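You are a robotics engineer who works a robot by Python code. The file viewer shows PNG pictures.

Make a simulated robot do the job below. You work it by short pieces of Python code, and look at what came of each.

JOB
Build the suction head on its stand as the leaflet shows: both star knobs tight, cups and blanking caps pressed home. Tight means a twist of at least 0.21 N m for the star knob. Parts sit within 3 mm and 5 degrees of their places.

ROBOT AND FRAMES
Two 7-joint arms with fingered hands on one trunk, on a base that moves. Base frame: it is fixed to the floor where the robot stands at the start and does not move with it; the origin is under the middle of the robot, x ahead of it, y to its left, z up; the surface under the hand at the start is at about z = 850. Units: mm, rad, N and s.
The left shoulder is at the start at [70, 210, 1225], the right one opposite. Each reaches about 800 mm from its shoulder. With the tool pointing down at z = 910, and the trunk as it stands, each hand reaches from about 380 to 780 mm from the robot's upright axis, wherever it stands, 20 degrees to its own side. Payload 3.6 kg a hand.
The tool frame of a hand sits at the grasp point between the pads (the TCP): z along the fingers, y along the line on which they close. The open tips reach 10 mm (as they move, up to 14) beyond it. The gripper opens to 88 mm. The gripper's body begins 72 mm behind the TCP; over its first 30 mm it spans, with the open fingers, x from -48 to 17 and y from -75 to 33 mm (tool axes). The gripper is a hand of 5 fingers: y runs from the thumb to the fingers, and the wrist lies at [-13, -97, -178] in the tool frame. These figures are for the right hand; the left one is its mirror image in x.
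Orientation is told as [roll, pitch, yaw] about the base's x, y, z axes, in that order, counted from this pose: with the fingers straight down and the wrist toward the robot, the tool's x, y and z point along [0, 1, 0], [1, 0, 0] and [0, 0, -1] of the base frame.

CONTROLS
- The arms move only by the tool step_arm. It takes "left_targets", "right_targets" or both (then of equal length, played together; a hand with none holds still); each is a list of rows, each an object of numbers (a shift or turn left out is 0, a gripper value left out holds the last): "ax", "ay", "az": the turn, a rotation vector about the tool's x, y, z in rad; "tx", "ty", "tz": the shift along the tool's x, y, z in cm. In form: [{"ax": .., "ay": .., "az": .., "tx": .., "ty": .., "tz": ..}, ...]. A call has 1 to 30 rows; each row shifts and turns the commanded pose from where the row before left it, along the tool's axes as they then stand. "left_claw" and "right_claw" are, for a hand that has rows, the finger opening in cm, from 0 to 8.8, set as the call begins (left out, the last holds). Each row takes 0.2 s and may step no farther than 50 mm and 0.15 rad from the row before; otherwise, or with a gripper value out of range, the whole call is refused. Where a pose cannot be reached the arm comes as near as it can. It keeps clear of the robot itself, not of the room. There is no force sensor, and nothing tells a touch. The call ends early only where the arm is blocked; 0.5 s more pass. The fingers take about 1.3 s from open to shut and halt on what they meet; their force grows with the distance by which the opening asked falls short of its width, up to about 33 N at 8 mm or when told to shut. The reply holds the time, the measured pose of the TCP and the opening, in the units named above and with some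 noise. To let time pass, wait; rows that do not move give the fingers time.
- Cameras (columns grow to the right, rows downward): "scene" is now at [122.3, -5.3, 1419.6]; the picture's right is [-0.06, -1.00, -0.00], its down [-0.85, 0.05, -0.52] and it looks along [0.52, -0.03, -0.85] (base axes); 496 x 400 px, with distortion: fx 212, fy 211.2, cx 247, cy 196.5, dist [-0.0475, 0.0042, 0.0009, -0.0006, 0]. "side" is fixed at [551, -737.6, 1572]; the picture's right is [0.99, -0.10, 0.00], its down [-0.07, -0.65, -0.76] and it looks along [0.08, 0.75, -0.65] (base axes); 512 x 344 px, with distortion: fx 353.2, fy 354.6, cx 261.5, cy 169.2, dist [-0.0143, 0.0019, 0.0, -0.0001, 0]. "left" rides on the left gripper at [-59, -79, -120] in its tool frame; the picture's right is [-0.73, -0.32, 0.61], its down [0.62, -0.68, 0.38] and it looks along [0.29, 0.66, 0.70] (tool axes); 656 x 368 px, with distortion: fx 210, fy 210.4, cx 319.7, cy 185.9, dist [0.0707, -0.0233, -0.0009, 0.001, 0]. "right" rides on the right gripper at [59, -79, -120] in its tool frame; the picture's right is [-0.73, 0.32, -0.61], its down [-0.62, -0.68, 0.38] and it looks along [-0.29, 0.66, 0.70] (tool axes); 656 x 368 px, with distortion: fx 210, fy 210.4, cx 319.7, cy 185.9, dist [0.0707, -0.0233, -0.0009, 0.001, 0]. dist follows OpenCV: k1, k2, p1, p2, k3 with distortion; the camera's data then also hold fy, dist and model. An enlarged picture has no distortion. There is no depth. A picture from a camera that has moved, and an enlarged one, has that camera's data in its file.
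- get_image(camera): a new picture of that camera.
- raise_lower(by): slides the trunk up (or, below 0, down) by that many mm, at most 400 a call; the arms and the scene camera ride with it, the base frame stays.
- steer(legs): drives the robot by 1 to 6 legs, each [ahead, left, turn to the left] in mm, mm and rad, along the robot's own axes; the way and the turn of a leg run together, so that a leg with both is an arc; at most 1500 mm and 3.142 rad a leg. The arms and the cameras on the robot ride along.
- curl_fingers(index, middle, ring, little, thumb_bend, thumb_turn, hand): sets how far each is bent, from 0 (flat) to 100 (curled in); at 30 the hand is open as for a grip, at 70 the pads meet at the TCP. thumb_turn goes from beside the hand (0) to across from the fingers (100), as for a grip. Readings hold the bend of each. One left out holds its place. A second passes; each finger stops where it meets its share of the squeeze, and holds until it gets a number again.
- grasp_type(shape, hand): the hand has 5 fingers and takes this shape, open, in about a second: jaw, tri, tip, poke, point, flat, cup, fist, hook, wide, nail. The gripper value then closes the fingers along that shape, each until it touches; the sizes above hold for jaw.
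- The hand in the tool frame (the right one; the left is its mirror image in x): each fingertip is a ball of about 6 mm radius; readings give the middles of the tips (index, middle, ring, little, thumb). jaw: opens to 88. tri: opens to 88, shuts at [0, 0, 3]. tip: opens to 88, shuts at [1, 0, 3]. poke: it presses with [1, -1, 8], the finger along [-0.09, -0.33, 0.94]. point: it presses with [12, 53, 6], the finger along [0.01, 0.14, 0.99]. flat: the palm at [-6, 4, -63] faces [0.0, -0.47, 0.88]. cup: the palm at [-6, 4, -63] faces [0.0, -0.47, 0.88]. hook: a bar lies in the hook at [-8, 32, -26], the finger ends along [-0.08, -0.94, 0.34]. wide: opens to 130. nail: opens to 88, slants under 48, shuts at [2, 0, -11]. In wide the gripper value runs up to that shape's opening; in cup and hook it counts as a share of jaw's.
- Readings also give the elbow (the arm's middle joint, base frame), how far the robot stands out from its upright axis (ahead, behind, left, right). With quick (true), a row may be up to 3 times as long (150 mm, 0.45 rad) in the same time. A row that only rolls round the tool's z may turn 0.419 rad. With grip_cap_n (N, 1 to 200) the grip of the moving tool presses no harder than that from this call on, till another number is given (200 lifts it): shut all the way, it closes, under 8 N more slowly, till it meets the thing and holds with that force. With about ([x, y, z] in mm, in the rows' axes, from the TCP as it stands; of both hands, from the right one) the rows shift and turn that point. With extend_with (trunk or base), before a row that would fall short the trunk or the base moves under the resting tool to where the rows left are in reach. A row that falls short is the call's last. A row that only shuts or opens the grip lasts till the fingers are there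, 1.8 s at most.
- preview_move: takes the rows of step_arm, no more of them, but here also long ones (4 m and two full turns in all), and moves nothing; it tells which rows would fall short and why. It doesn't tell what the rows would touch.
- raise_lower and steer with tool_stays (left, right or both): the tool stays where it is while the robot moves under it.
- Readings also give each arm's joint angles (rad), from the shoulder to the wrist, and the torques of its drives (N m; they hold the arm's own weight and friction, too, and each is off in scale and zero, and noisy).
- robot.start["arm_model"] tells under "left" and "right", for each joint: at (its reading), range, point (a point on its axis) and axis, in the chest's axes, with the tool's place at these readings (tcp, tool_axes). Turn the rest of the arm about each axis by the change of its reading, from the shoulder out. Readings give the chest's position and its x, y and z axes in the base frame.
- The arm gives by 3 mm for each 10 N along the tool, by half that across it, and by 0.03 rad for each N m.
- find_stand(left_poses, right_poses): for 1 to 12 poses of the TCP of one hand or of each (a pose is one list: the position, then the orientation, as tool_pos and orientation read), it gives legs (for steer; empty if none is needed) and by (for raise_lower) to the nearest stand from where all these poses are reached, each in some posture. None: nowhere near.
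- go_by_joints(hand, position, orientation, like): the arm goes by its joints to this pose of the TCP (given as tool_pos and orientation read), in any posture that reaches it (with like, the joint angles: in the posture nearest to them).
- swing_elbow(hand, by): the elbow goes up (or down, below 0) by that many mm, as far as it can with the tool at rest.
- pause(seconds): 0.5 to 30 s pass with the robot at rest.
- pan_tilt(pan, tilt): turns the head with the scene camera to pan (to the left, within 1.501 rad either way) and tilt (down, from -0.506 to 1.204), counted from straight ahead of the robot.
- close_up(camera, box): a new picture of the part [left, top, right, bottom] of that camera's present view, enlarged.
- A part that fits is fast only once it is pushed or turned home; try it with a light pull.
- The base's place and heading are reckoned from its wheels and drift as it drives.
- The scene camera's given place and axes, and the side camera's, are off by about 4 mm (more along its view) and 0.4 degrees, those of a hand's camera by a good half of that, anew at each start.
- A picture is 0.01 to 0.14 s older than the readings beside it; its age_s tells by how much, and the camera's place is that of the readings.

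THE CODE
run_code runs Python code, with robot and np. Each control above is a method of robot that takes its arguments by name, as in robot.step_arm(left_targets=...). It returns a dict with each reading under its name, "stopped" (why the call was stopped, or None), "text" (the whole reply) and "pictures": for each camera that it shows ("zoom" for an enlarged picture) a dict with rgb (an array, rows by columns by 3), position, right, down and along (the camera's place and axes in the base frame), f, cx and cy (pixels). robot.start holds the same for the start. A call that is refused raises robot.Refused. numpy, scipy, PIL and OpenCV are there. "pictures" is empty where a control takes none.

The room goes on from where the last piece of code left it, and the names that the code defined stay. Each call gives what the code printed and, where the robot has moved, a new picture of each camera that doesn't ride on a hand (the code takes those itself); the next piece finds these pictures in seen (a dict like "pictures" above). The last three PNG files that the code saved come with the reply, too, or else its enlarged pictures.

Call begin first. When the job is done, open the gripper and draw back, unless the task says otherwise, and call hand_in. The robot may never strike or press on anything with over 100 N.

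Request:
begin()

```text
The code runs in /workdir/runs/start0.
time_s: 0.0
left_tool_pos: [533.0, 91.1, 1130.7]
left_orientation: [0.0, 0.001, -0.001]
left_width: 87.5
left_shape: jaw
left_bend: [30.0, 30.0, 30.0, 30.0, 30.0, 97.0]
left_fingertips: [[-5.3, 49.3, 2.3], [8.9, 50.1, 3.1], [23.5, 50.3, -0.3], [36.3, 47.8, -15.8], [-0.3, -49.8, 0.4]]
left_joint angles: [1.852, 0.656, -1.632, 1.932, 1.194, -1.412, 1.316]
left_joint torques: [11.54, -0.79, 4.35, -0.95, -0.82, 0.07, 0.11]
left_elbow: [322.4, 376.5, 1296.0]
right_tool_pos: [429.3, -315.8, 1127.7]
right_orientation: [0.001, 0.001, 0.0]
right_width: 87.6
right_shape: jaw
right_bend: [30.0, 30.0, 30.0, 30.0, 30.0, 97.0]
right_fingertips: [[4.7, 49.8, 2.0], [-8.8, 49.7, 3.5], [-23.3, 49.7, 0.1], [-36.6, 48.6, -16.2], [-0.6, -50.2, 0.1]]
right_joint angles: [1.019, 1.475, -0.679, 2.304, -1.843, 1.407, -2.337]
right_joint torques: [5.55, 5.71, 5.9, -0.13, -0.36, -0.3, -0.02]
right_elbow: [120.1, -511.9, 1219.9]
trunk travel left (down, up): [-761.0, 179.0]
robot x, y, heading: [-0.6, 0.6, -0.002]
stands out: [597.0, 267.0, 435.0, 584.0]
chest position: [2.9, -0.1, 1225.8]
chest axes: [[1.0, 0.0, -0.0024], [0.0, 1.0, 0.0008], [0.0024, -0.0008, 1.0]]
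head pan, tilt: [-0.059, 1.021]
at 0 s; pictures: scene, side
```

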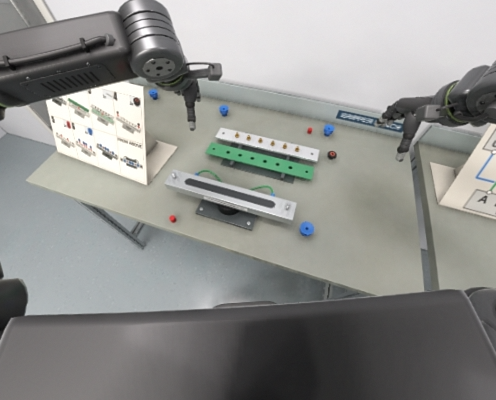

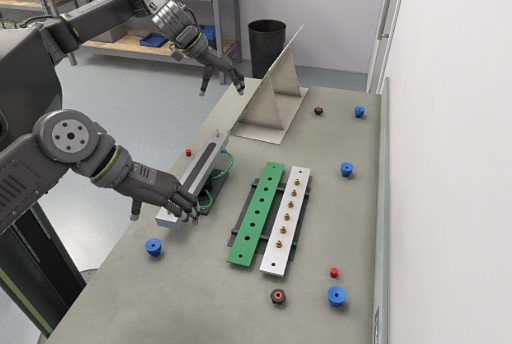

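```python
from PIL import Image
import os
print(robot.start.keys())
print(robot.start['arm_model'])
def save(p,name):
    Image.fromarray(np.asarray(p['rgb']).astype(np.uint8)).save(name)
r=robot.close_up(camera='scene',box=[40,70,180,195]); print(r['text']); save(r['pictures']['zoom'],'a.png')
r=robot.close_up(camera='scene',box=[150,90,350,250]); save(r['pictures']['zoom'],'b.png')
r=robot.close_up(camera='scene',box=[400,110,496,230]); save(r['pictures']['zoom'],'c.png')
print({k:v for k,v in r['pictures']['zoom'].items() if k!='rgb'}, r['pictures']['zoom']['rgb'].shape)
```

```text
dict_keys(['stopped', 'text', 'time_s', 'left_tool_pos', 'left_orientation', 'left_width', 'left_shape', 'left_bend', 'left_fingertips', 'left_joint angles', 'left_joint torques', 'left_elbow', 'right_tool_pos', 'right_orientation', 'right_width', 'right_shape', 'right_bend', 'right_fingertips', 'right_joint angles', 'right_joint torques', 'right_elbow', 'trunk travel left (down, up)', 'robot x, y, heading', 'stands out', 'chest position', 'chest axes', 'head pan, tilt', 'pictures', 'arm_model'])
{'left': {'at': [1.85127, 0.65589, -1.63258, 1.93295, 1.19381, -1.41267, 1.31633], 'range': [[-1.15192, 2.96706], [-0.40143, 2.56563], [-2.56563, 2.56563], [0.03491, 2.51327], [-2.86234, 2.86234], [-1.41372, 1.41372], [-3.00197, 3.00197]], 'point': [[67.1, 143.4, 0.2], [67.1, 211.3, 0.1], [137.1, 267.4, 20.4], [318.0, 375.4, 71.1], [372.3, 294.8, 80.6], [430.3, 105.5, 85.7], [463.6, 105.5, 41.9]], 'axis': [[0.0, -1.0, 0.0008], [-0.2791, 0.0008, 0.9603], [-0.761, -0.6101, -0.2207], [0.2424, 0.0482, -0.969], [-0.2931, 0.9557, -0.0258], [-0.7707, -0.2522, -0.5852], [-0.6048, 0.0007, 0.7963]], 'slides': [False, False, False, False, False, False, False], 'tcp': [527.9, 92.8, -91.7], 'tool_axes': [[0.0001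, 1.0, -0.0008], [1.0, -0.0001, 0.0038], [0.0038, -0.0008, -1.0]]}, 'right': {'at': [1.01945, 1.4755, -0.67858, 2.30436, -1.84359, 1.40743, -2.33752], 'range': [[-1.15192, 2.96706], [-0.40143, 2.56563], [-2.56563, 2.56563], [0.03491, 2.51327], [-2.86234, 2.86234], [-1.41372, 1.41372], [-3.00197, 3.00197]], 'point': [[67.1, -141.4, 0.4], [67.0, -209.3, 0.5], [74.5, -300.9, -4.0], [119.3, -512.9, -4.7], [199.3, -467.0, 27.3], [326.7, -326.2, 83.5], [360.0, -326.3, 39.7]], 'axis': [[0.0, -1.0, 0.0008], [-0.5218, -0.0007, -0.8531], [0.0812, -0.9955, -0.0488], [-0.3336, -0.0733, 0.9399], [0.6433, 0.711, 0.2838], [-0.5737, 0.6932, -0.4363], [0.6048, -0.0006, -0.7963]], 'slides': [False, False, False, False, False, False, False], 'tcp': [424.3, -313.8, -94.0], 'tool_axes': [[-0.0002, 1.0, -0.001], [1.0, 0.0002, 0.0038], [0.0038, -0.001, -1.0]]}}
2.94 times; it has an f, cx and cy of its own
{'position': array([ 122.3,   -5.3, 1419.6]), 'right': array([-6.000e-02, -9.982e-01, -7.000e-04]), 'down': array([-0.8522,  0.0516, -0.5207]), 'along': array([ 0.5198, -0.0307, -0.8538]), 'f': 643.8, 'cx': -379.6, 'cy': 285.8, 'age_s': 0.03} (394, 496, 3)
at 0 s; pictures: a.png, b.png, c.png
```

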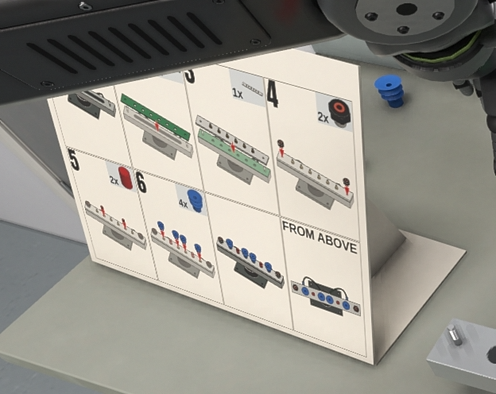

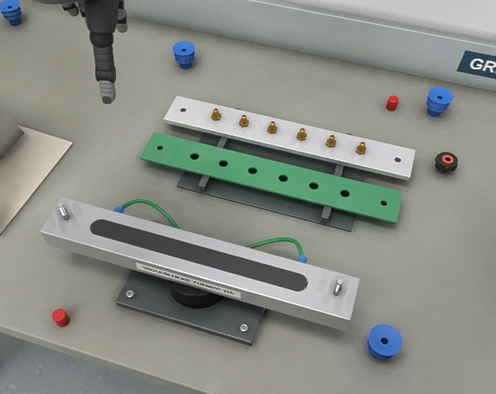

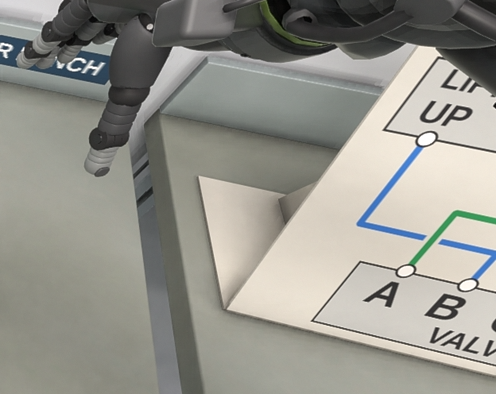

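```python
r=robot.close_up(camera='scene',box=[95,125,155,190]); save(r['pictures']['zoom'],'a.png')
r=robot.get_image(camera='left'); save(r['pictures']['left'],'b.png');print({k:v for k,v in r['pictures']['left'].items() if k!='rgb'})
r=robot.get_image(camera='right'); save(r['pictures']['right'],'c.png')
print({k:v for k,v in robot.start['pictures']['scene'].items() if k!='rgb'})
print({k:v for k,v in robot.start['pictures']['side'].items() if k!='rgb'})
```

```text
{'position': array([ 454. ,   31.4, 1251.8]), 'right': array([-0.324 , -0.7253, -0.6074]), 'down': array([-0.6819,  0.6241, -0.3815]), 'along': array([ 0.6558,  0.2906, -0.6968]), 'f': 210.0, 'cx': 319.7, 'cy': 185.9, 'fy': 210.4, 'dist': array([ 0.0707, -0.0233, -0.0009,  0.001 ,  0.    ]), 'model': 'radial', 'age_s': 0.048}
{'position': array([ 122.3,   -5.3, 1419.6]), 'right': array([-6.000e-02, -9.982e-01, -7.000e-04]), 'down': array([-0.8522,  0.0516, -0.5207]), 'along': array([ 0.5198, -0.0307, -0.8538]), 'f': 212.0, 'cx': 247.0, 'cy': 196.5, 'fy': 211.2, 'dist': array([-0.0475,  0.0042,  0.0009, -0.0006,  0.    ]), 'model': 'radial', 'age_s': 0.03}
{'position': array([ 551. , -737.6, 1572. ]), 'right': array([ 0.9946, -0.1037,  0.    ]), 'down': array([-0.0678, -0.6501, -0.7569]), 'along': array([ 0.0785,  0.7528, -0.6536]), 'f': 353.2, 'cx': 261.5, 'cy': 169.2, 'fy': 354.6, 'dist': array([-0.0143,  0.0019,  0.    , -0.0001,  0.    ]), 'model': 'radial', 'age_s': 0.066}
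at 0 s; pictures: a.png, b.png, c.png
```

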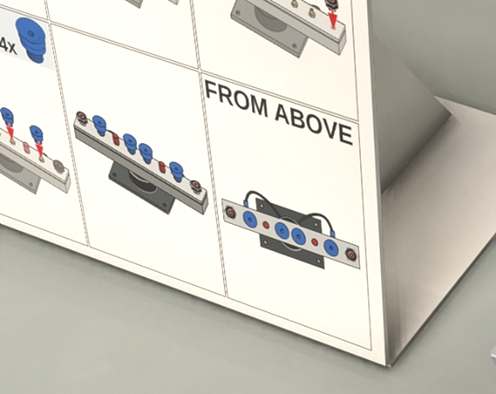

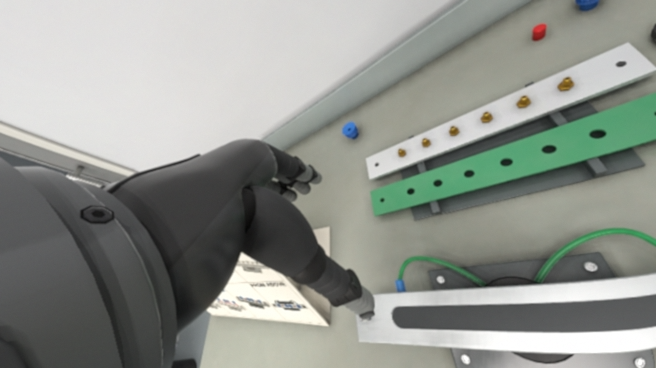

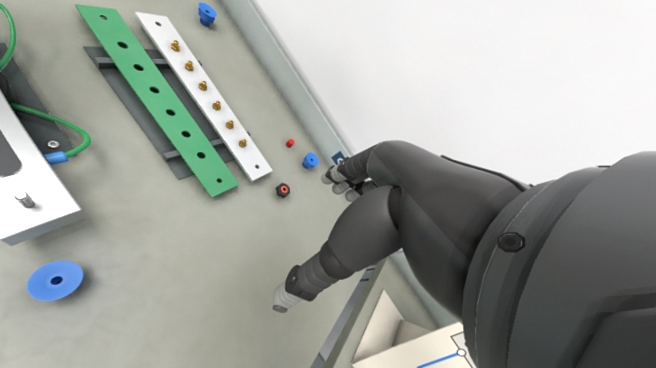

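```python
import cv2, time
from scipy.spatial.transform import Rotation as Rot
np.set_printoptions(precision=3,suppress=True,linewidth=160)
R0=np.array([[0,1,0],[1,0,0],[0,0,-1.]]).T
def rpy2R(o): return Rot.from_euler('xyz',o).as_matrix()@R0
def R2rpy(R): return Rot.from_matrix(R@R0.T).as_euler('xyz')
S={'r':robot.start}
def upd(r):
    if 'left_tool_pos' in r: S['r']=r
    if r.get('stopped'): print('STOPPED:',r['stopped'])
    return r
def pose(h):
    r=S['r']; return np.array(r[h+'_tool_pos'],float), rpy2R(r[h+'_orientation'])
def rows_between(p0,Ra,p1,Rb,step=30,astep=0.12,n=None):
    rv=Rot.from_matrix(Ra.T@Rb).as_rotvec()
    if n is None: n=int(max(1,np.ceil(np.linalg.norm(p1-p0)/step),np.ceil(np.linalg.norm(rv)/astep)))
    rows=[];Rc=Ra.copy()
    for i in range(n):
        d=Rc.T@((p1-p0)/n)/10; a=rv/n
        rows.append(dict(tx=float(d[0]),ty=float(d[1]),tz=float(d[2]),ax=float(a[0]),ay=float(a[1]),az=float(a[2])))
        Rc=Rc@Rot.from_rotvec(a).as_matrix()
    return rows
def st(h):
    r=S['r']; print(h,'pos',r[h+'_tool_pos'],'ori',r[h+'_orientation'],'w',r[h+'_width'],'t',r['time_s'])
def move(h,p=None,R=None,step=30,astep=0.12,claw=None,pr=True,**kw):
    p0,Ra=pose(h)
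    p1=p0 if p is None else np.array(p,float)
    Rb=Ra if R is None else (rpy2R(R) if np.ndim(R)==1 else R)
    rows=rows_between(p0,Ra,p1,Rb,step,astep)
    while rows:
        a={h+'_targets':rows[:30]}; rows=rows[30:]
        if claw is not None: a[h+'_claw']=claw/10
        r=upd(robot.step_arm(**a,**kw))
        if r['stopped']: break
    if pr: st(h)
    return r
def camK(c):
    K=np.array([[c['f'],0,c['cx']],[0,c.get('fy',c['f']),c['cy']],[0,0,1.]]); d=np.array(c.get('dist',np.zeros(5)),float)
    Rm=np.array([c['right'],c['down'],c['along']]); U,_,Vt=np.linalg.svd(Rm); Rm=U@Vt
    return K,d,Rm,np.array(c['position'],float)
def ray(c,uv):
    K,d,Rm,t=camK(c)
    x=cv2.undistortPoints(np.array([[uv]],float),K,d)[0,0]
    v=Rm.T@np.array([x[0],x[1],1]); return t,v/np.linalg.norm(v)
def onz(c,uv,z):
    t,v=ray(c,uv); return t+v*(z-t[2])/v[2]
def proj(c,P):
    K,d,Rm,t=camK(c); P=np.atleast_2d(np.array(P,float))
    X=(P-t)@Rm.T
    uv,_=cv2.projectPoints(X,np.zeros(3),np.zeros(3),K,d); return uv[:,0,:].squeeze()
def tri(obs):
    A=np.zeros((3,3));b=np.zeros(3)
    for c,uv in obs:
        t,v=ray(c,uv);M=np.eye(3)-np.outer(v,v);A+=M;b+=M@t
    P=np.linalg.solve(A,b)
    res=[np.linalg.norm(np.cross(P-ray(c,uv)[0],ray(c,uv)[1])) for c,uv in obs]
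    return P,np.array(res)
def zoom(cam,box,name=None):
    r=robot.close_up(camera=cam,box=[float(b) for b in box]); p=r['pictures']['zoom']
    if name: save(p,name)
    return p
def img(cam,name=None):
    p=robot.get_image(camera=cam)['pictures'][cam]
    if name: save(p,name)
    return p
r=move('left',[540,120,1330])
print(r['text'])
```

```text
left pos [540.1, 119.7, 1328.5] ori [0.002, 0.001, -0.001] w 87.5 t 2.7
time_s: 2.7
left_tool_pos: [540.1, 119.7, 1328.5]
left_orientation: [0.002, 0.001, -0.001]
left_width: 87.5
left_shape: jaw
left_bend: [30.0, 30.0, 30.0, 30.0, 30.0, 97.0]
left_fingertips: [[-5.3, 49.3, 2.3], [8.9, 50.1, 3.1], [23.5, 50.3, -0.3], [36.3, 47.8, -15.8], [-0.3, -49.8, 0.4]]
left_joint angles: [2.538, 0.513, -2.037, 1.525, 1.873, -1.293, 0.902]
left_joint torques: [10.34, -1.21, 3.22, -3.1, -0.71, 0.17, 0.08]
left_elbow: [239.8, 342.8, 1446.1]
right_tool_pos: [429.5, -315.6, 1128.0]
right_orientation: [0.003, 0.001, 0.0]
right_width: 87.6
right_shape: jaw
right_bend: [30.0, 30.0, 30.0, 30.0, 30.0, 97.0]
right_fingertips: [[4.7, 49.8, 2.0], [-8.8, 49.7, 3.5], [-23.3, 49.7, 0.1], [-36.6, 48.6, -16.2], [-0.6, -50.2, 0.1]]
right_joint angles: [1.021, 1.471, -0.677, 2.3, -1.843, 1.412, -2.339]
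right_joint torques: [5.55, 5.54, 5.66, -0.27, -0.39, -0.32, -0.04]
right_elbow: [120.2, -516.8, 1220.8]
left joints allow a turn about the tool's z of: [1.396, -0.698]
trunk travel left (down, up): [-761.0, 179.0]
robot x, y, heading: [-0.6, 0.6, -0.002]
stands out: [604.0, 267.0, 414.0, 584.0]
chest position: [2.6, -0.0, 1225.3]
chest axes: [[1.0, 0.0, -0.0022], [0.0, 1.0, 0.0008], [0.0022, -0.0008, 1.0]]
head pan, tilt: [-0.059, 1.021]
at 3 s; pictures: scene, side
```

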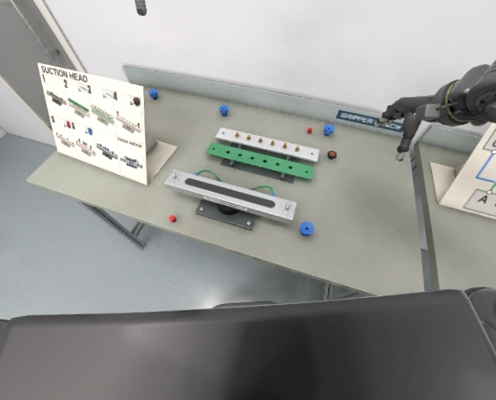

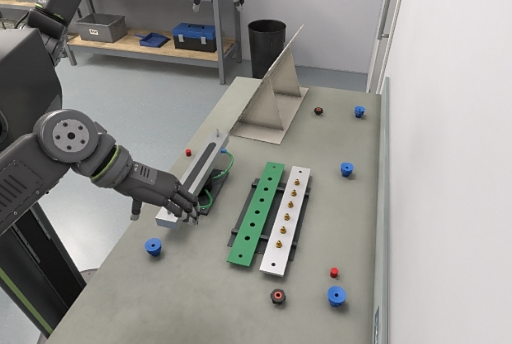

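```python
zoom('scene',[35,60,105,125],'a.png');zoom('scene',[85,75,155,140],'b.png');zoom('scene',[45,105,120,175],'c.png')
```

```text
at 3 s; pictures: a.png, b.png, c.png
```

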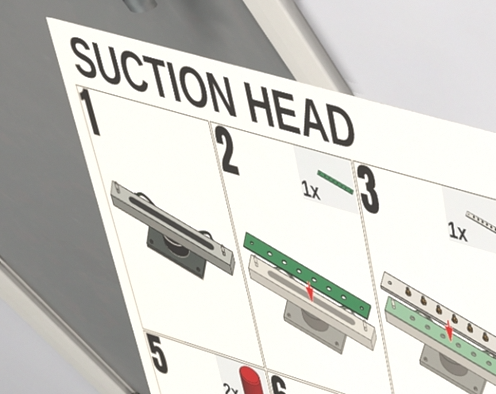

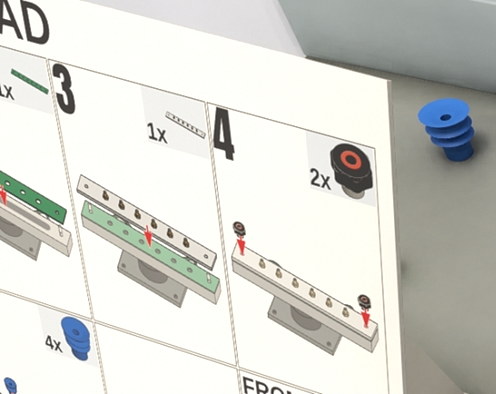

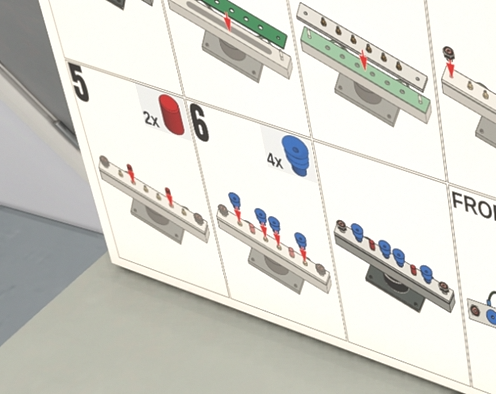

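```python
move('right',[430,-330,1300])
Z={}
Z['s1']=zoom('side',[140,115,260,265],'a.png');Z['s2']=zoom('side',[215,150,365,315],'b.png');Z['s3']=zoom('side',[295,90,385,190],'c.png')
```

```text
right pos [430.3, -325.5, 1274.8] ori [0.003, 0.001, 0.0] w 87.7 t 5.3
at 5 s; pictures: scene, side, a.png, b.png, c.png
```

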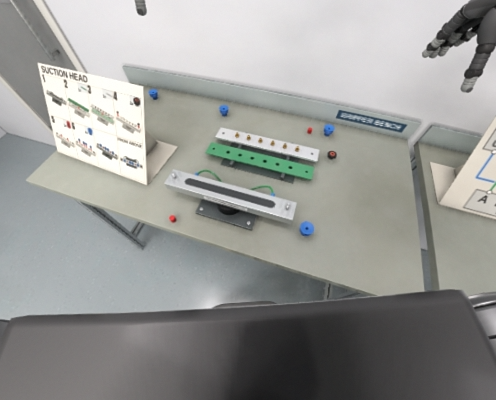

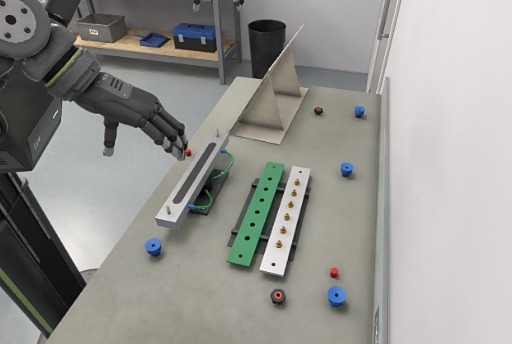

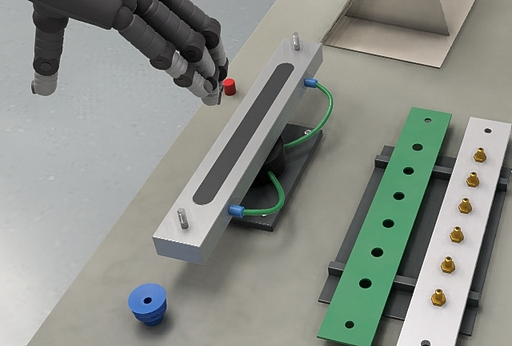

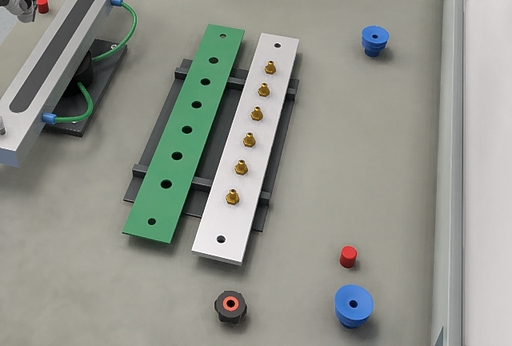

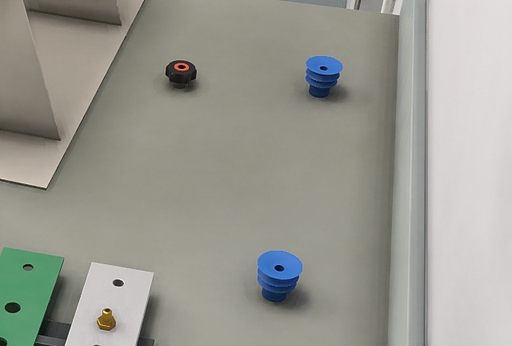

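```python
Z['c1']=zoom('scene',[155,155,238,222],'a.png');Z['c2']=zoom('scene',[240,180,323,247],'b.png');Z['c3']=zoom('scene',[200,115,345,190],'c.png')
```

```text
at 5 s; pictures: a.png, b.png, c.png
```

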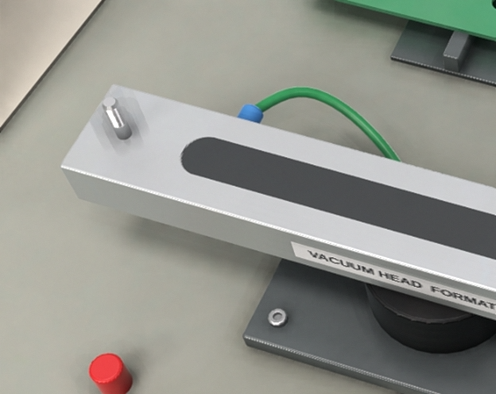

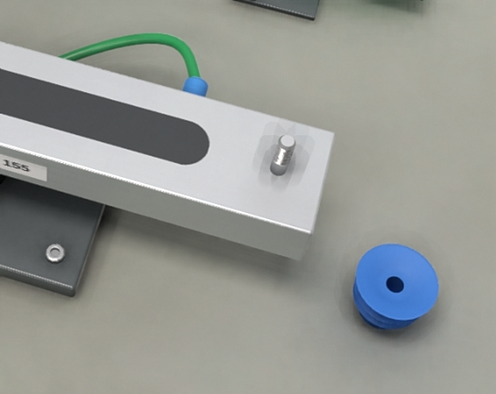

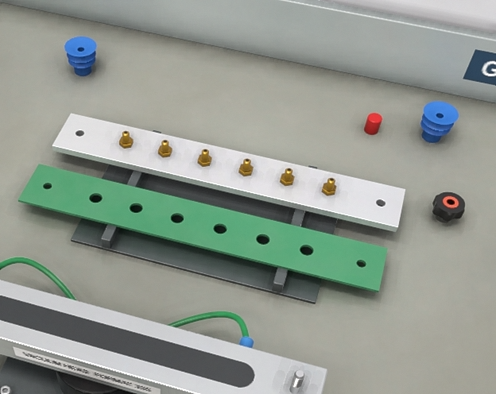

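```python
Z['d1']=zoom('side',[175,118,260,175],'a.png');Z['d2']=zoom('side',[135,195,220,262],'b.png');Z['d3']=zoom('side',[215,225,345,312],'c.png')
```

```text
at 5 s; pictures: a.png, b.png, c.png
```

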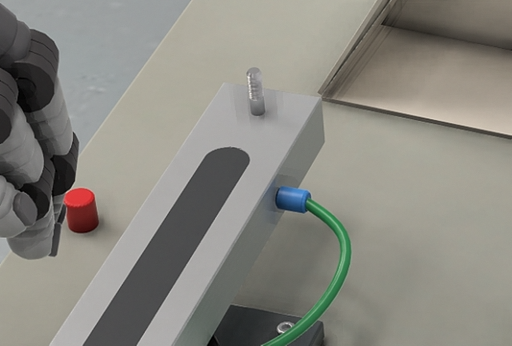

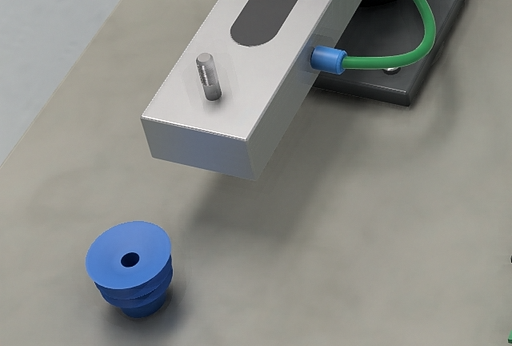

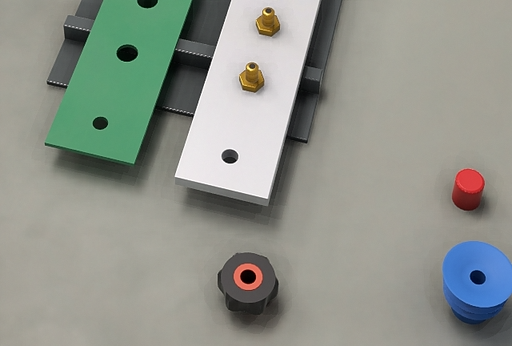

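```python
def T(name,*o):
    P,res=tri([(Z[k],uv) for k,uv in o]); print(name,P.round(1),res.round(1)); return P
T('studL top',('c1',(110,103)),('d1',(254,72)))
T('studL base',('c1',(124,133)),('d1',(257,110)))
T('studR top',('c2',(287,141)),('d2',(204,59)))
T('studR base',('c2',(278,169)),('d2',(213,95)))
T('man RN',('c2',(312,232)),('d2',(141,118)))
T('man RF',('c2',(334,133)),('d2',(247,139)))
T('man LN',('c1',(62,166)),('d1',(223,84)))
T('man LF',('c1',(114,85)),('d1',(321,97)))
T('cupA top',('c2',(395,284)),('d2',(130,260)))
T('capA top',('c1',(106,367)),('d1',(79,197)))
T('gask holeR',('c3',(361,264)),('d3',(100,123)))
T('gask holeL',('c3',(47,186)),('s2',(223,35)))
T('gask RN',('c3',(379,291)),('d3',(45,143)))
T('gask RF',('c3',(387,241)),('d3',(134,162)))
T('gask LN',('c3',(18,202)),('s2',(208,24)))
T('gask LF',('c3',(39,164)),('s2',(244,29)))
T('plate holeR',('c3',(380,203)),('d3',(229,156)))
T('plate holeL',('c3',(80,133)),('s2',(277,45)))
T('plate RN',('c3',(398,227)),('d3',(175,178)))
T('plate RF',('c3',(405,188)),('d3',(269,199)))
for a,b in zip([(125,132),(164,141),(204,151),(246,161),(288,171),(331,181)],[(271,63),(264,85),(257,109),(249,135),(241,162),(232,192)]): T('nip',('c3',a),('s2',b))
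for a,b in zip([(96,198),(136,208),(177,218),(220,229),(263,239),(307,250)],[(213,61),(205,81),(197,104),(187,129),(177,156),(166,184)]): T('gh',('c3',a),('s2',b))
T('knobA',('c3',(450,201)),('d3',(248,276)))
T('capB',('c3',(374,118)),('d3',(470,180)))
T('cupB',('c3',(440,112)),('d3',(478,277)))
T('cupC',('c3',(80,48)),('s3',(279,268)))
Z['sc']=seen['scene'];Z['sd']=seen['side']
T('cupD',('sc',(153.5,92)),('s3',(323,68)))
print(onz(Z['s3'],(181,67),870))
```

```text
studL top [507.  184.9 943.7] [1.9 1.9]
studL base [506.6 185.  919.7] [1.8 1.8]
studR top [ 383.8 -127.4  942.9] [1. 1.]
studR base [ 383.5 -127.3  917.5] [1.2 1.2]
man RN [ 350.9 -137.8  916.9] [0.9 0.9]
man RF [ 401.6 -156.6  916.8] [1.5 1.5]
man LN [488.9 213.8 918. ] [1.5 1.5]
man LF [540.2 195.  917.9] [2.4 2.4]
cupA top [ 342.6 -184.8  870.7] [0.9 0.9]
capA top [405.4 199.2 859.7] [1.3 1.3]
gask holeR [ 551.3 -229.6  859.2] [2.3 2.3]
gask holeL [675.   83.8 861.5] [3.4 3.4]
gask RN [ 517.4 -240.3  859. ] [2.1 2.1]
gask RF [ 571.8 -260.7  864.1] [0.5 0.5]
gask LN [656.3 114.3 859.1] [3.5 3.5]
gask LF [707.7  93.2 862.2] [3.5 3.5]
plate holeR [ 626.3 -264.3  863.5] [2.3 2.3]
plate holeL [748.8  48.  866.4] [3.4 3.4]
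plate RN [ 592.9 -275.5  863.2] [2.2 2.2]
plate RF [ 645.7 -295.4  863.4] [2.3 2.3]
nip [730.3  -2.7 880.4] [2.4 2.4]
nip [713.3 -44.2 880.5] [2.2 2.2]
nip [696.9 -85.9 879.4] [2.3 2.3]
nip [ 679.5 -128.9  879.2] [2.3 2.3]
nip [ 662.8 -170.8  879.1] [2.7 2.7]
nip [ 646.  -213.2  878.7] [2.5 2.5]
gh [654.3  31.4 860.5] [2.3 2.3]
gh [637.7  -9.7 861.4] [3.1 3.1]
gh [622.1 -51.5 860.5] [3.1 3.1]
gh [604.6 -94.4 860.4] [3. 3.]
gh [ 588.5 -136.8  859.9] [2.3 2.3]
gh [ 571.6 -178.9  860. ] [2.4 2.4]
knobA [ 627.4 -340.   860. ] [2. 2.]
capB [ 766.7 -290.5  854.3] [3.5 3.5]
cupB [ 751.7 -359.3  870.3] [1.9 1.9]
cupC [892.8  47.1 870.4] [3.1 3.1]
cupD [1033.   361.4  873.9] [3.8 3.8]
[885.643 392.079 870.   ]
at 5 s; pictures: none, as the robot has not moved
```

```python
M=np.array([445.2,28.8,0]); th=np.arctan2(123.2,312.3); U=np.array([np.sin(th),np.cos(th),0]); V=np.array([np.cos(th),-np.sin(th),0])
print(th)
def uv(P): P=np.array(P)-M; return np.array([P@U,P@V,P[2]]).round(0)
for n,px in dict(frontL=(27,180),frontR=(388,294),backL=(128,82),backR=(410,135),leafL=(57,151),leafR=(147,185),leafRB=(177,147)).items():
    P=onz(Z['sc'],px,845); print(n,P.round(0),uv(P))
for n,px in dict(frontL=(236,77),front=(47,343),backL=(381,95),back=(373,343),leafR=(229,134),leafRB=(280,143),leafLB=(308,88)).items():
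    P=onz(Z['sd'],px,845); print(n,P.round(0),uv(P))
P=T('leaf TL',('sc',(38,63)),('sd',(303,25)));print(uv(P))
P=T('leaf TR',('sc',(143,86)),('sd',(264,77)));print(uv(P))
for h,P in [('right',[613,-73,862]),('right',[687,-108,865]),('right',[445,29,930]),('left',[445,29,930]),('left',[687,-108,865]),('right',[384,-127,945]),('left',[507,185,945]),('right',[767,-290,855]),('right',[752,-359,865]),('left',[893,47,865]),('left',[885,392,865]),('left',[1033,361,865])]:
    r=robot.find_stand(**{h+'_poses':[P+[0,0,-th]]}); print(h,P,r['text'])
```

```text
0.37574951272071705
frontL [588. 742. 845.] [ 716. -129.  845.]
frontR [ 160. -366.  845.] [-472. -120.  845.]
backL [1175.  523.  845.] [728. 498. 845.]
backR [ 723. -698.  845.] [-574.  525.  845.]
leafL [721. 688. 845.] [714.  15. 845.]
leafR [537. 302. 845.] [288. -15. 845.]
leafRB [705. 222. 845.] [275. 171. 845.]
frontL [590. 742. 845.] [ 717. -127.  845.]
front [ 152. -387.  845.] [-495. -120.  845.]
backL [1183.  517.  845.] [725. 507. 845.]
back [ 806. -454.  845.] [-317.  513.  845.]
leafR [543. 302. 845.] [290.  -9. 845.]
leafRB [716. 230. 845.] [286. 178. 845.]
leafLB [892. 607. 845.] [702. 203. 845.]
leaf TL [ 850.9  613.9 1106.4] [1.8 1.8]
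[ 693.  163. 1106.]
leaf TR [ 661.9  230.  1102.2] [9.2 9.2]
[ 267.  128. 1102.]
right [613, -73, 862] legs: [[75.0, 0.0, 0.0]]
by: 0.0
right [687, -108, 865] legs: [[75.0, 0.0, 0.0]]
by: -100.0
right [445, 29, 930] legs: []
by: 0.0
left [445, 29, 930] legs: []
by: 0.0
left [687, -108, 865] legs: [[150.0, -75.0, 0.0]]
by: 0.0
right [384, -127, 945] legs: []
by: 0.0
left [507, 185, 945] legs: []
by: 0.0
right [767, -290, 855] legs: [[150.0, 0.0, 0.0]]
by: -100.0
right [752, -359, 865] legs: [[150.0, -75.0, 0.0]]
by: 0.0
left [893, 47, 865] legs: [[225.0, 0.0, 0.0], [0.0, 0.0, -0.262]]
by: -100.0
left [885, 392, 865] legs: [[300.0, 150.0, 0.0]]
by: 0.0
left [1033, 361, 865] legs: [[375.0, 225.0, 0.0], [0.0, 0.0, -0.262]]
by: 0.0
at 5 s; pictures: scene, side
```

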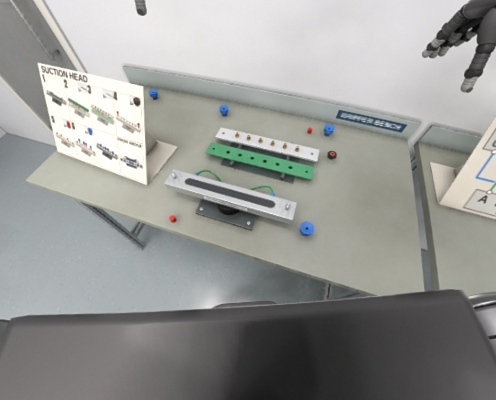

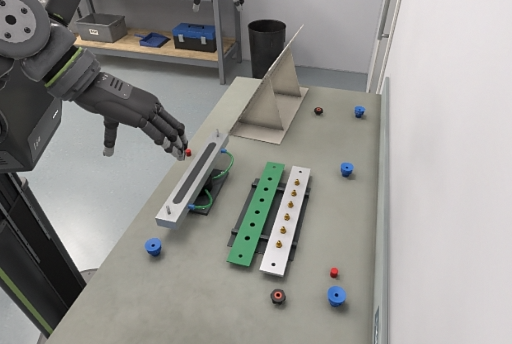

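```python
Z['e']=zoom('side',[0,0,260,344],'a.png')
def ony(c,uv,y):
    t,v=ray(c,uv); return t+v*(y-t[1])/v[1]
for px in [(35,172),(62,105),(0,172),(18,175),(85,290),(35,215),(50,335)]:
    print(px,[ony(Z['sd'],px,y).round(0) for y in (-150,-80,0,80,150)])
for px in [(20,317),(250,308),(460,290)]:
    print(px,[onz(Z['sc'],px,z).round(0) for z in (1320,1300,1280,1250)])
```

```text
(35, 172) [array([ 145., -150., 1096.]), array([  96.,  -80., 1039.]), array([ 41.,   0., 975.]), array([-15.,  80., 910.]), array([-63., 150., 853.])]
(62, 105) [array([ 252., -150., 1246.]), array([ 216.,  -80., 1207.]), array([ 175.,    0., 1163.]), array([ 135.,   80., 1118.]), array([  99.,  150., 1080.])]
(0, 172) [array([  78., -150., 1102.]), array([  22.,  -80., 1046.]), array([-42.,   0., 982.]), array([-107.,   80.,  918.]), array([-163.,  150.,  862.])]
(18, 175) [array([ 109., -150., 1091.]), array([  56.,  -80., 1034.]), array([ -4.,   0., 968.]), array([-64.,  80., 903.]), array([-117.,  150.,  846.])]
(85, 290) [array([ 103., -150.,  651.]), array([ 49., -80., 541.]), array([-12.,   0., 416.]), array([-73.,  80., 291.]), array([-126.,  150.,  181.])]
(35, 215) [array([  94., -150.,  971.]), array([ 40., -80., 899.]), array([-23.,   0., 818.]), array([-85.,  80., 736.]), array([-139.,  150.,  664.])]
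(50, 335) [array([ -88., -150.,  406.]), array([-164.,  -80.,  267.]), array([-251.,    0.,  108.]), array([-338.,   80.,  -50.]), array([-414.,  150., -189.])]
(20, 317) [array([ 128.,   92., 1320.]), array([ 129.,  111., 1300.]), array([ 130.,  131., 1280.]), array([ 132.,  160., 1250.])]
(250, 308) [array([ 128.,   -7., 1320.]), array([ 129.,   -7., 1300.]), array([ 130.,   -7., 1280.]), array([ 132.,   -8., 1250.])]
(460, 290) [array([ 127., -102., 1320.]), array([ 128., -121., 1300.]), array([ 129., -141., 1280.]), array([ 131., -170., 1250.])]
at 5 s; pictures: a.png
```

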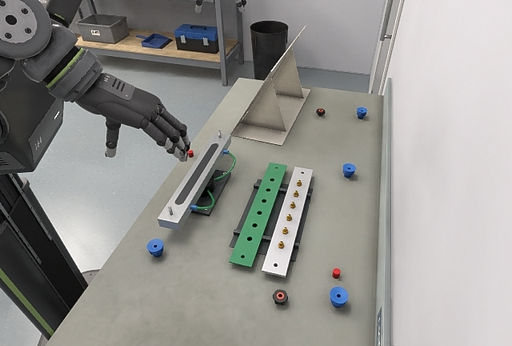

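```python
import datetime
from scipy.optimize import least_squares
AM=robot.start['arm_model']
def fk(h,q,full=False):
    m=AM[h]; R=np.eye(3); t=np.zeros(3); pts=[]
    for i in range(7):
        a=np.array(m['axis'][i]);a=a/np.linalg.norm(a);p=np.array(m['point'][i])
        pts.append(R@p+t)
        Ri=Rot.from_rotvec(a*(q[i]-m['at'][i])).as_matrix()
        t=R@(p-Ri@p)+t; R=R@Ri
    P=R@np.array(m['tcp'])+t; Rt=R@np.array(m['tool_axes']).T
    return (P,Rt,pts) if full else (P,Rt)
def ik(h,P,R,q0=None,margin=0.03):
    m=AM[h]; lo=np.array(m['range'])[:,0]+margin;hi=np.array(m['range'])[:,1]-margin
    q0=np.clip(np.array(m['at'] if q0 is None else q0),lo+1e-3,hi-1e-3)
    mid=(lo+hi)/2;sp=(hi-lo)/2
    def f(q):
        p,r=fk(h,q); return np.r_[p-P,300*Rot.from_matrix(r@R.T).as_rotvec(),0.5*((q-mid)/sp)**3]
    s=least_squares(f,q0,bounds=(lo,hi),max_nfev=60)
    return s.x,np.linalg.norm(s.fun[:6])
t0=time.time()
for zc in (1225,1150):
  for ua in (50,150):
    for va in (-420,-370):
        out=[]
        for (u_,v_,z_) in [(-33,194,862),(-38,276,865),(-38,276,980),(0,0,920),(0,0,980)]:
            q,e=ik('right',np.array([v_-va,u_-ua,z_-zc]),R0); out.append((round(e),round(q[3],2),round(q[5],2)))
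        print(zc,ua,va,[tuple(float(x) for x in o) for o in out])
print(time.time()-t0)
```

```text
1225 50 -420 [(0.0, 1.37, 0.91), (0.0, 0.81, 0.73), (0.0, 1.05, 0.93), (0.0, 2.21, 1.25), (0.0, 2.28, 1.2)]
1225 50 -370 [(0.0, 1.62, 1.02), (0.0, 1.2, 0.92), (0.0, 1.38, 0.98), (0.0, 2.36, 1.24), (0.0, 2.44, 1.21)]
1225 150 -420 [(0.0, 1.45, 0.87), (0.0, 0.91, 0.77), (0.0, 1.13, 1.04), (0.0, 2.33, 1.29), (0.0, 2.41, 1.25)]
1225 150 -370 [(0.0, 1.69, 0.93), (0.0, 1.27, 0.84), (0.0, 1.45, 1.12), (2.0, 2.48, 1.38), (24.0, 2.48, 1.38)]
1150 50 -420 [(0.0, 1.5, 1.04), (0.0, 0.99, 0.86), (0.0, 1.08, 0.97), (0.0, 2.29, 1.15), (0.0, 2.31, 1.15)]
1150 50 -370 [(0.0, 1.74, 1.09), (0.0, 1.34, 1.01), (0.0, 1.4, 1.02), (0.0, 2.45, 1.18), (0.0, 2.47, 1.11)]
1150 150 -420 [(0.0, 1.57, 1.08), (0.0, 1.08, 1.03), (0.0, 1.16, 1.15), (0.0, 2.42, 1.23), (0.0, 2.44, 1.2)]
1150 150 -370 [(0.0, 1.81, 1.04), (0.0, 1.41, 1.08), (0.0, 1.47, 1.15), (28.0, 2.48, 1.38), (32.0, 2.48, 1.38)]
9.574819326400757
at 5 s; pictures: none, as the robot has not moved
```

```python
r=upd(robot.steer(legs=[[75,207,0],[0,0,-0.376]])); print(r['text'])
r=upd(robot.pan_tilt(pan=0.0,tilt=0.9))
```

```text
time_s: 8.3
left_tool_pos: [624.2, 127.4, 1329.3]
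left_orientation: [0.002, 0.003, -0.366]
left_width: 87.5
left_shape: jaw
left_bend: [30.0, 30.0, 30.0, 30.0, 30.0, 97.0]
left_fingertips: [[-5.3, 49.3, 2.3], [8.9, 50.1, 3.1], [23.5, 50.3, -0.3], [36.3, 47.8, -15.8], [-0.3, -49.8, 0.4]]
left_joint angles: [2.55, 0.508, -2.058, 1.524, 1.89, -1.279, 0.897]
left_joint torques: [10.52, -2.5, 3.19, -2.84, -0.72, 0.26, 0.12]
left_elbow: [418.1, 437.5, 1450.3]
right_tool_pos: [359.7, -248.2, 1274.6]
right_orientation: [0.0, 0.003, -0.367]
right_width: 87.7
right_shape: jaw
right_bend: [30.0, 30.0, 30.0, 30.0, 30.0, 97.0]
right_fingertips: [[4.7, 49.8, 2.0], [-8.8, 49.7, 3.5], [-23.3, 49.7, 0.1], [-36.6, 48.6, -16.2], [-0.6, -50.2, 0.1]]
right_joint angles: [2.962, 1.237, -2.354, 2.012, -1.395, 1.417, -2.473]
right_joint torques: [5.73, -7.76, 5.43, -2.14, -0.29, -0.27, 0.01]
right_elbow: [4.0, -295.5, 1336.9]
trunk travel left (down, up): [-760.0, 180.0]
robot x, y, heading: [77.5, 209.1, -0.37]
stands out: [604.0, 267.0, 414.0, 568.0]
chest position: [77.3, 206.4, 1225.1]
chest axes: [[0.9333, -0.3592, -0.0024], [0.3592, 0.9333, 0.0002], [0.0022, -0.0011, 1.0]]
head pan, tilt: [-0.059, 1.021]
at 9 s; pictures: scene, side
```

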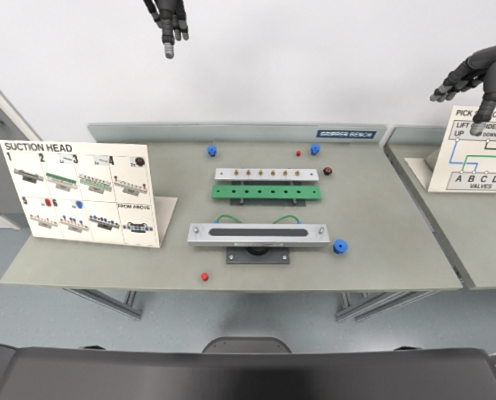

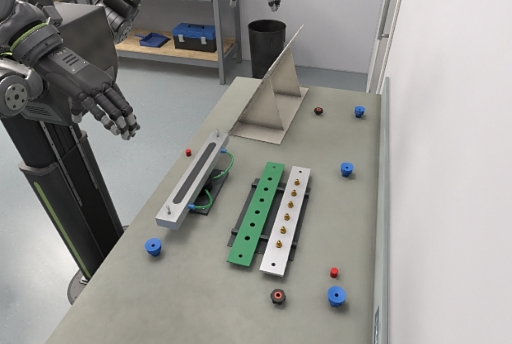

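```python
zoom('scene',[40,145,160,200],'a.png');zoom('scene',[80,190,165,250],'b.png');Z['p']=zoom('scene',[205,150,335,215],'c.png')
```

```text
at 9 s; pictures: a.png, b.png, c.png
```

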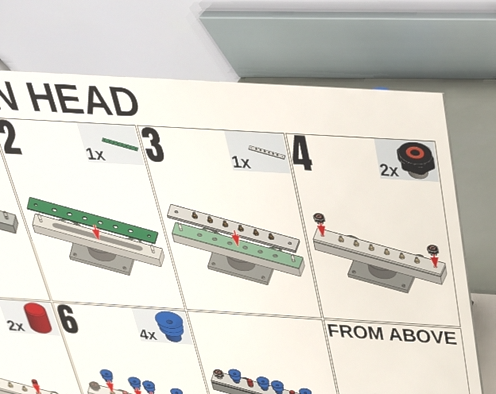

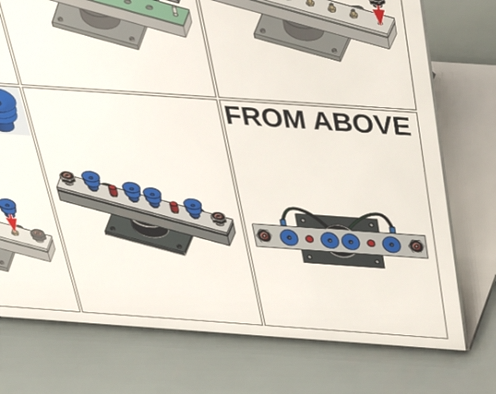

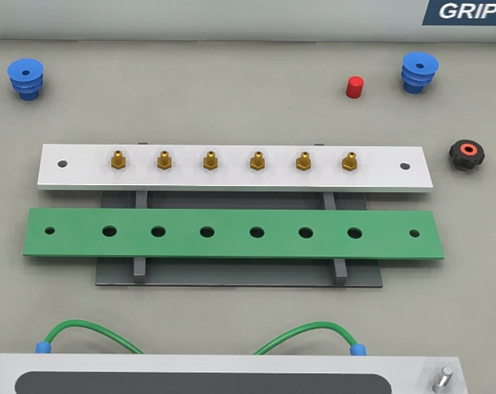

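```python
def W(u,v,z): return M+u*U+v*V+np.array([0,0,z])
def Ry(yaw=0): return rpy2R([0,0,-th+yaw])
def chest():
    r=S['r']; return np.array(r['chest position']), np.array(r['chest axes']).T
def ikw(h,P,R,q0=None):
    c,Rc=chest(); return ik(h,Rc.T@(np.array(P)-c),Rc.T@R,q0)
print(chest())
c,Rc=chest(); print(c+Rc@fk('right',S['r']['right_joint angles'])[0], c+Rc.T@fk('right',S['r']['right_joint angles'])[0], S['r']['right_tool_pos'])
q,e=ikw('right',W(-100,130,1080),Ry());print(q,e, fk('right',q,True)[2][3])
```

```text
(array([  75.7,  206.5, 1224.6]), array([[ 0.933,  0.359,  0.002],
       [-0.359,  0.933, -0.002],
       [-0.002,  0.001,  1.   ]]))
[ 355.914 -247.524 1276.664] [ 587.648   57.115 1279.02 ] [359.2, -248.7, 1274.6]
[ 2.028  0.719 -2.024  1.965 -1.959  1.114 -1.763] 0.002374180804475521 [ 294.965 -391.517   99.228]
at 9 s; pictures: none, as the robot has not moved
```

```python
def goj(h,P,R,like=None):
    a=dict(hand=h,position=[float(x) for x in P],orientation=[float(x) for x in R2rpy(R)])
    if like is not None: a['like']=[float(x) for x in like]
    r=upd(robot.go_by_joints(**a)); st(h); print(r[h+'_joint angles'],r[h+'_elbow']); return r
r=goj('right',W(-100,130,1080),Ry(),like=q)
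p=img('right','a.png')
```

```text
right pos [530.0, -112.1, 1080.2] ori [-0.001, 0.004, -0.377] w 87.8 t 12.1
[2.007, 0.735, -1.984, 1.984, -1.969, 1.15, -1.765] [209.4, -269.2, 1317.5]
at 12 s; pictures: scene, side, a.png
```

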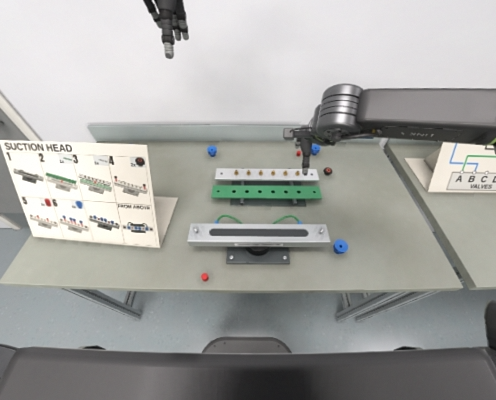

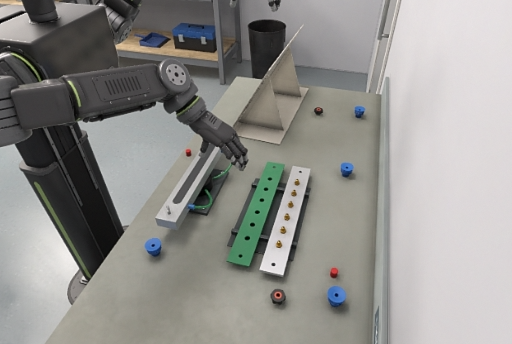

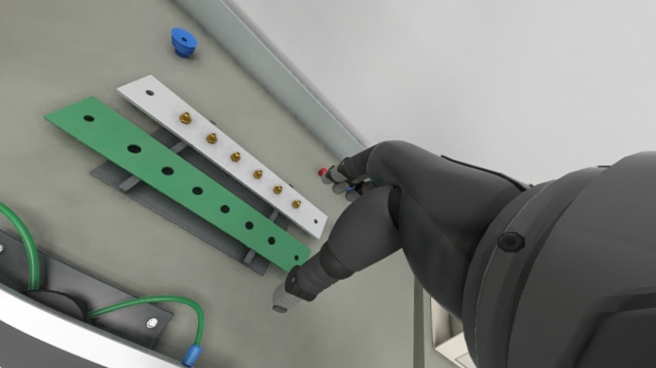

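```python
from scipy import ndimage as ndi
def rect(c,P,hu,hv,res=0.25):
    # top-down view, picture right = -U, up = +V
    us=np.arange(hu,-hu-1e-6,-res); vs=np.arange(hv,-hv-1e-6,-res)
    uu,vv=np.meshgrid(us,vs)
    X=np.array(P)+uu[...,None]*U+vv[...,None]*V
    K,d,Rm,t=camK(c); Xc=(X-t)@Rm.T
    x=Xc[...,0]/Xc[...,2];y=Xc[...,1]/Xc[...,2];r2=x*x+y*y
    k=1+d[0]*r2+d[1]*r2**2
    xd=x*k+2*d[2]*x*y+d[3]*(r2+2*x*x); yd=y*k+d[2]*(r2+2*y*y)+2*d[3]*x*y
    mx=(K[0,0]*xd+K[0,2]).astype(np.float32);my=(K[1,1]*yd+K[1,2]).astype(np.float32)
    return cv2.remap(np.asarray(c['rgb']).astype(np.uint8),mx,my,cv2.INTER_CUBIC),X
def hole(c,P,half=14,res=0.25,rr=(3.5,8),frac=0.5):
    im,X=rect(c,P,half,half,res); g=cv2.GaussianBlur(im.astype(np.float32).mean(2),(0,0),1)
    bg=np.median(g); lo=np.percentile(g,2)
    if lo>bg*0.8: return None
    m=g<(bg*(1-frac)+lo*frac)
    lab,n=ndi.label(m); best=None
    for i in range(1,n+1):
        mm=ndi.binary_fill_holes(lab==i)
        if mm[0].any() or mm[-1].any() or mm[:,0].any() or mm[:,-1].any(): continue
        rad=np.sqrt(mm.sum()/np.pi)*res
        if rr[0]<rad<rr[1]:
            pts=X[mm]; cen=pts.mean(0); ev=np.linalg.eigvalsh(np.cov(pts[:,:2].T))
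            if ev[0]/ev[1]>0.7 and (best is None or np.linalg.norm(cen-P)<np.linalg.norm(best[0]-P)): best=(cen,rad)
    return best
def zat(cam,c,P,mag=6,name=None):
    h,w=c['rgb'].shape[:2]; u_,v_=proj(c,P); bw=w/mag;bh=h/mag
    l=np.clip(u_-bw/2,0,w-bw);t_=np.clip(v_-bh/2,0,h-bh)
    return zoom(cam,[l,t_,l+bw,t_+bh],name)
def sv(im,name): Image.fromarray(im).save(name)
def uvf(P): P=np.array(P)-M; return np.array([P@U,P@V,P[2]])
sv(np.vstack([rect(c,W(-35,235,862),220,80,0.5)[0] for c in (p,Z['p'],Z['s2'])]),'a.png')
GH=[W(-33+du,193.6,861) for du in (168,112.5,67.5,22.5,-22.5,-67.5,-112.5,-168)]
for c in (p,Z['p'],Z['s2']):
    for P in GH:
        b=hole(c,P,half=18); print(None if b is None else (uvf(b[0]).round(1),round(b[1],2)))
    print()
```

```text
(array([144. , 197.4, 861. ]), np.float64(4.49))
(array([ 87.5, 197.6, 861. ]), np.float64(6.59))
(array([ 41.3, 197.9, 861. ]), np.float64(6.69))
(array([ -4.9, 198. , 861. ]), np.float64(6.63))
(array([-52.1, 198.3, 861. ]), np.float64(6.67))
(array([-98.3, 198.5, 861. ]), np.float64(6.66))
(array([-144.5,  198.6,  861. ]), np.float64(6.62))
(array([-200.9,  198.8,  861. ]), np.float64(4.42))

(array([137.8, 191.2, 861. ]), np.float64(4.37))
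(array([ 82.9, 191.1, 861. ]), np.float64(6.5))
(array([ 37.9, 191.1, 861. ]), np.float64(6.49))
(array([ -7. , 191.1, 861. ]), np.float64(6.53))
(array([-52.8, 191.2, 861. ]), np.float64(6.52))
(array([-97.7, 191.2, 861. ]), np.float64(6.51))
(array([-142.5,  191.2,  861. ]), np.float64(6.51))
(array([-197.3,  191.2,  861. ]), np.float64(4.48))

None
(array([ 83.8, 193.8, 861. ]), np.float64(6.64))
(array([ 38.4, 194. , 861. ]), np.float64(6.57))
(array([ -7.2, 194.1, 861. ]), np.float64(6.57))
(array([-53.8, 194.2, 861. ]), np.float64(6.61))
(array([-99.2, 194.4, 861. ]), np.float64(6.6))
(array([-144.7,  194.5,  861. ]), np.float64(6.6))
(array([-200.2,  194.6,  861. ]), np.float64(4.59))
at 12 s; pictures: a.png
```

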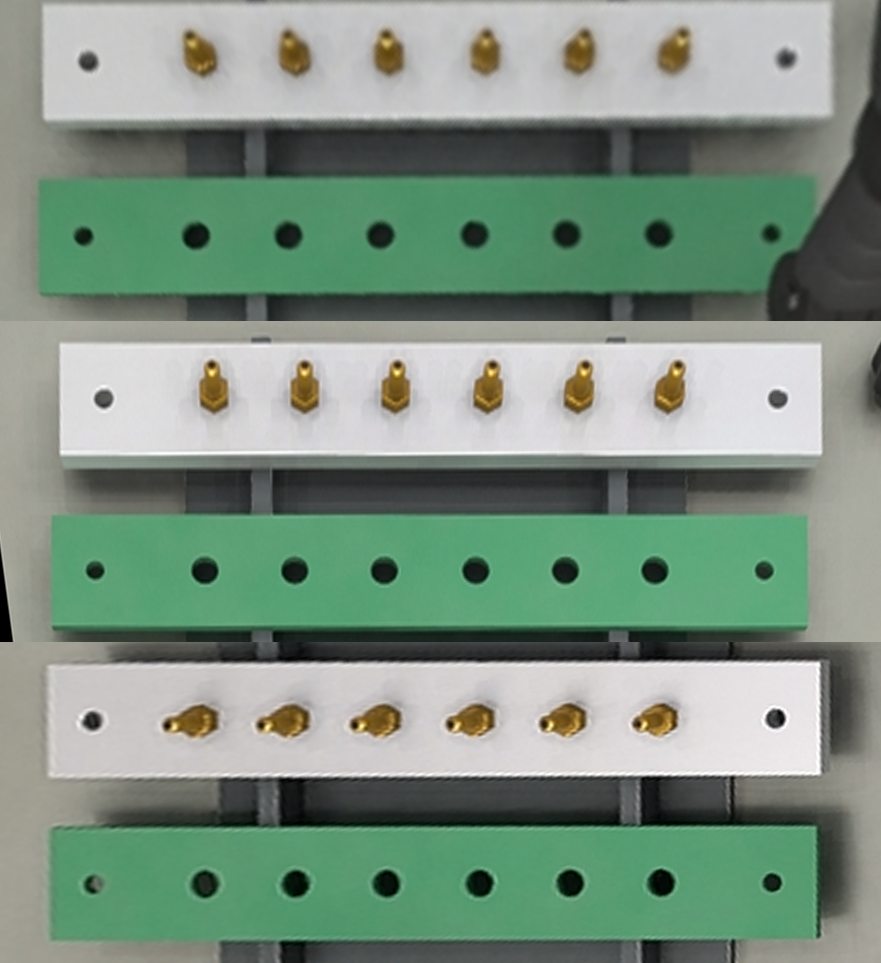

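```python
def Rt(yaw=0,pitch=0,roll=0):
    # about table axes: roll about V, pitch about U
    return Rot.from_rotvec([0,0,-th]).as_matrix()@Rot.from_euler('xyz',[roll,pitch,yaw]).as_matrix()@R0
CAL=[]
def snap(h):
    r=robot.get_image(camera=h); c=r['pictures'][h]; return c
for (u_,v_,z_,y_,pi_,ro_) in [(-100,130,1080,0,0,0),(-150,200,1000,0,0,0),(-100,200,1010,-0.5,0,0),(-120,150,1010,0.5,0,0),(-120,220,1020,0.9,0,0),(-100,100,1030,0,0.3,0),(-60,180,1030,0,-0.3,0),(-100,180,1030,0,0,0.3),(-140,180,1030,0,0,-0.3),(-33,194,1000,0,0,0)]:
    move('right',W(u_,v_,z_),Rt(y_,pi_,ro_)); upd(robot.pause(seconds=0.5))
    CAL.append((snap('right'),pose('right')))
sv(np.vstack([np.hstack([CAL[i][0]['rgb'][::2,::2],CAL[i+1][0]['rgb'][::2,::2]]) for i in range(0,10,2)]),'a.png')
```

```text
right pos [528.9, -111.2, 1078.6] ori [-0.001, 0.004, -0.377] w 87.8 t 12.6
right pos [574.7, -187.2, 1001.8] ori [-0.001, -0.005, -0.377] w 87.8 t 14.4
right pos [593.9, -136.1, 1011.2] ori [0.003, 0.0, -0.874] w 87.8 t 16.4
right pos [541.8, -137.4, 1008.5] ori [0.001, -0.008, 0.121] w 87.8 t 19.2
right pos [573.0, -153.5, 1015.3] ori [-0.003, 0.003, 0.325] w 87.8 t 21.0
right pos [501.1, -99.6, 1029.7] ori [-0.001, 0.298, -0.378] w 87.8 t 23.4
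right pos [593.0, -95.0, 1029.8] ori [-0.002, -0.298, -0.375] w 87.8 t 25.3
right pos [575.7, -129.5, 1031.4] ori [0.303, 0.006, -0.377] w 87.8 t 27.3
right pos [559.3, -165.7, 1029.1] ori [-0.302, 0.002, -0.377] w 87.8 t 29.5
right pos [614.9, -73.6, 1001.3] ori [0.003, -0.005, -0.378] w 87.8 t 31.3
at 32 s; pictures: scene, side, a.png
```

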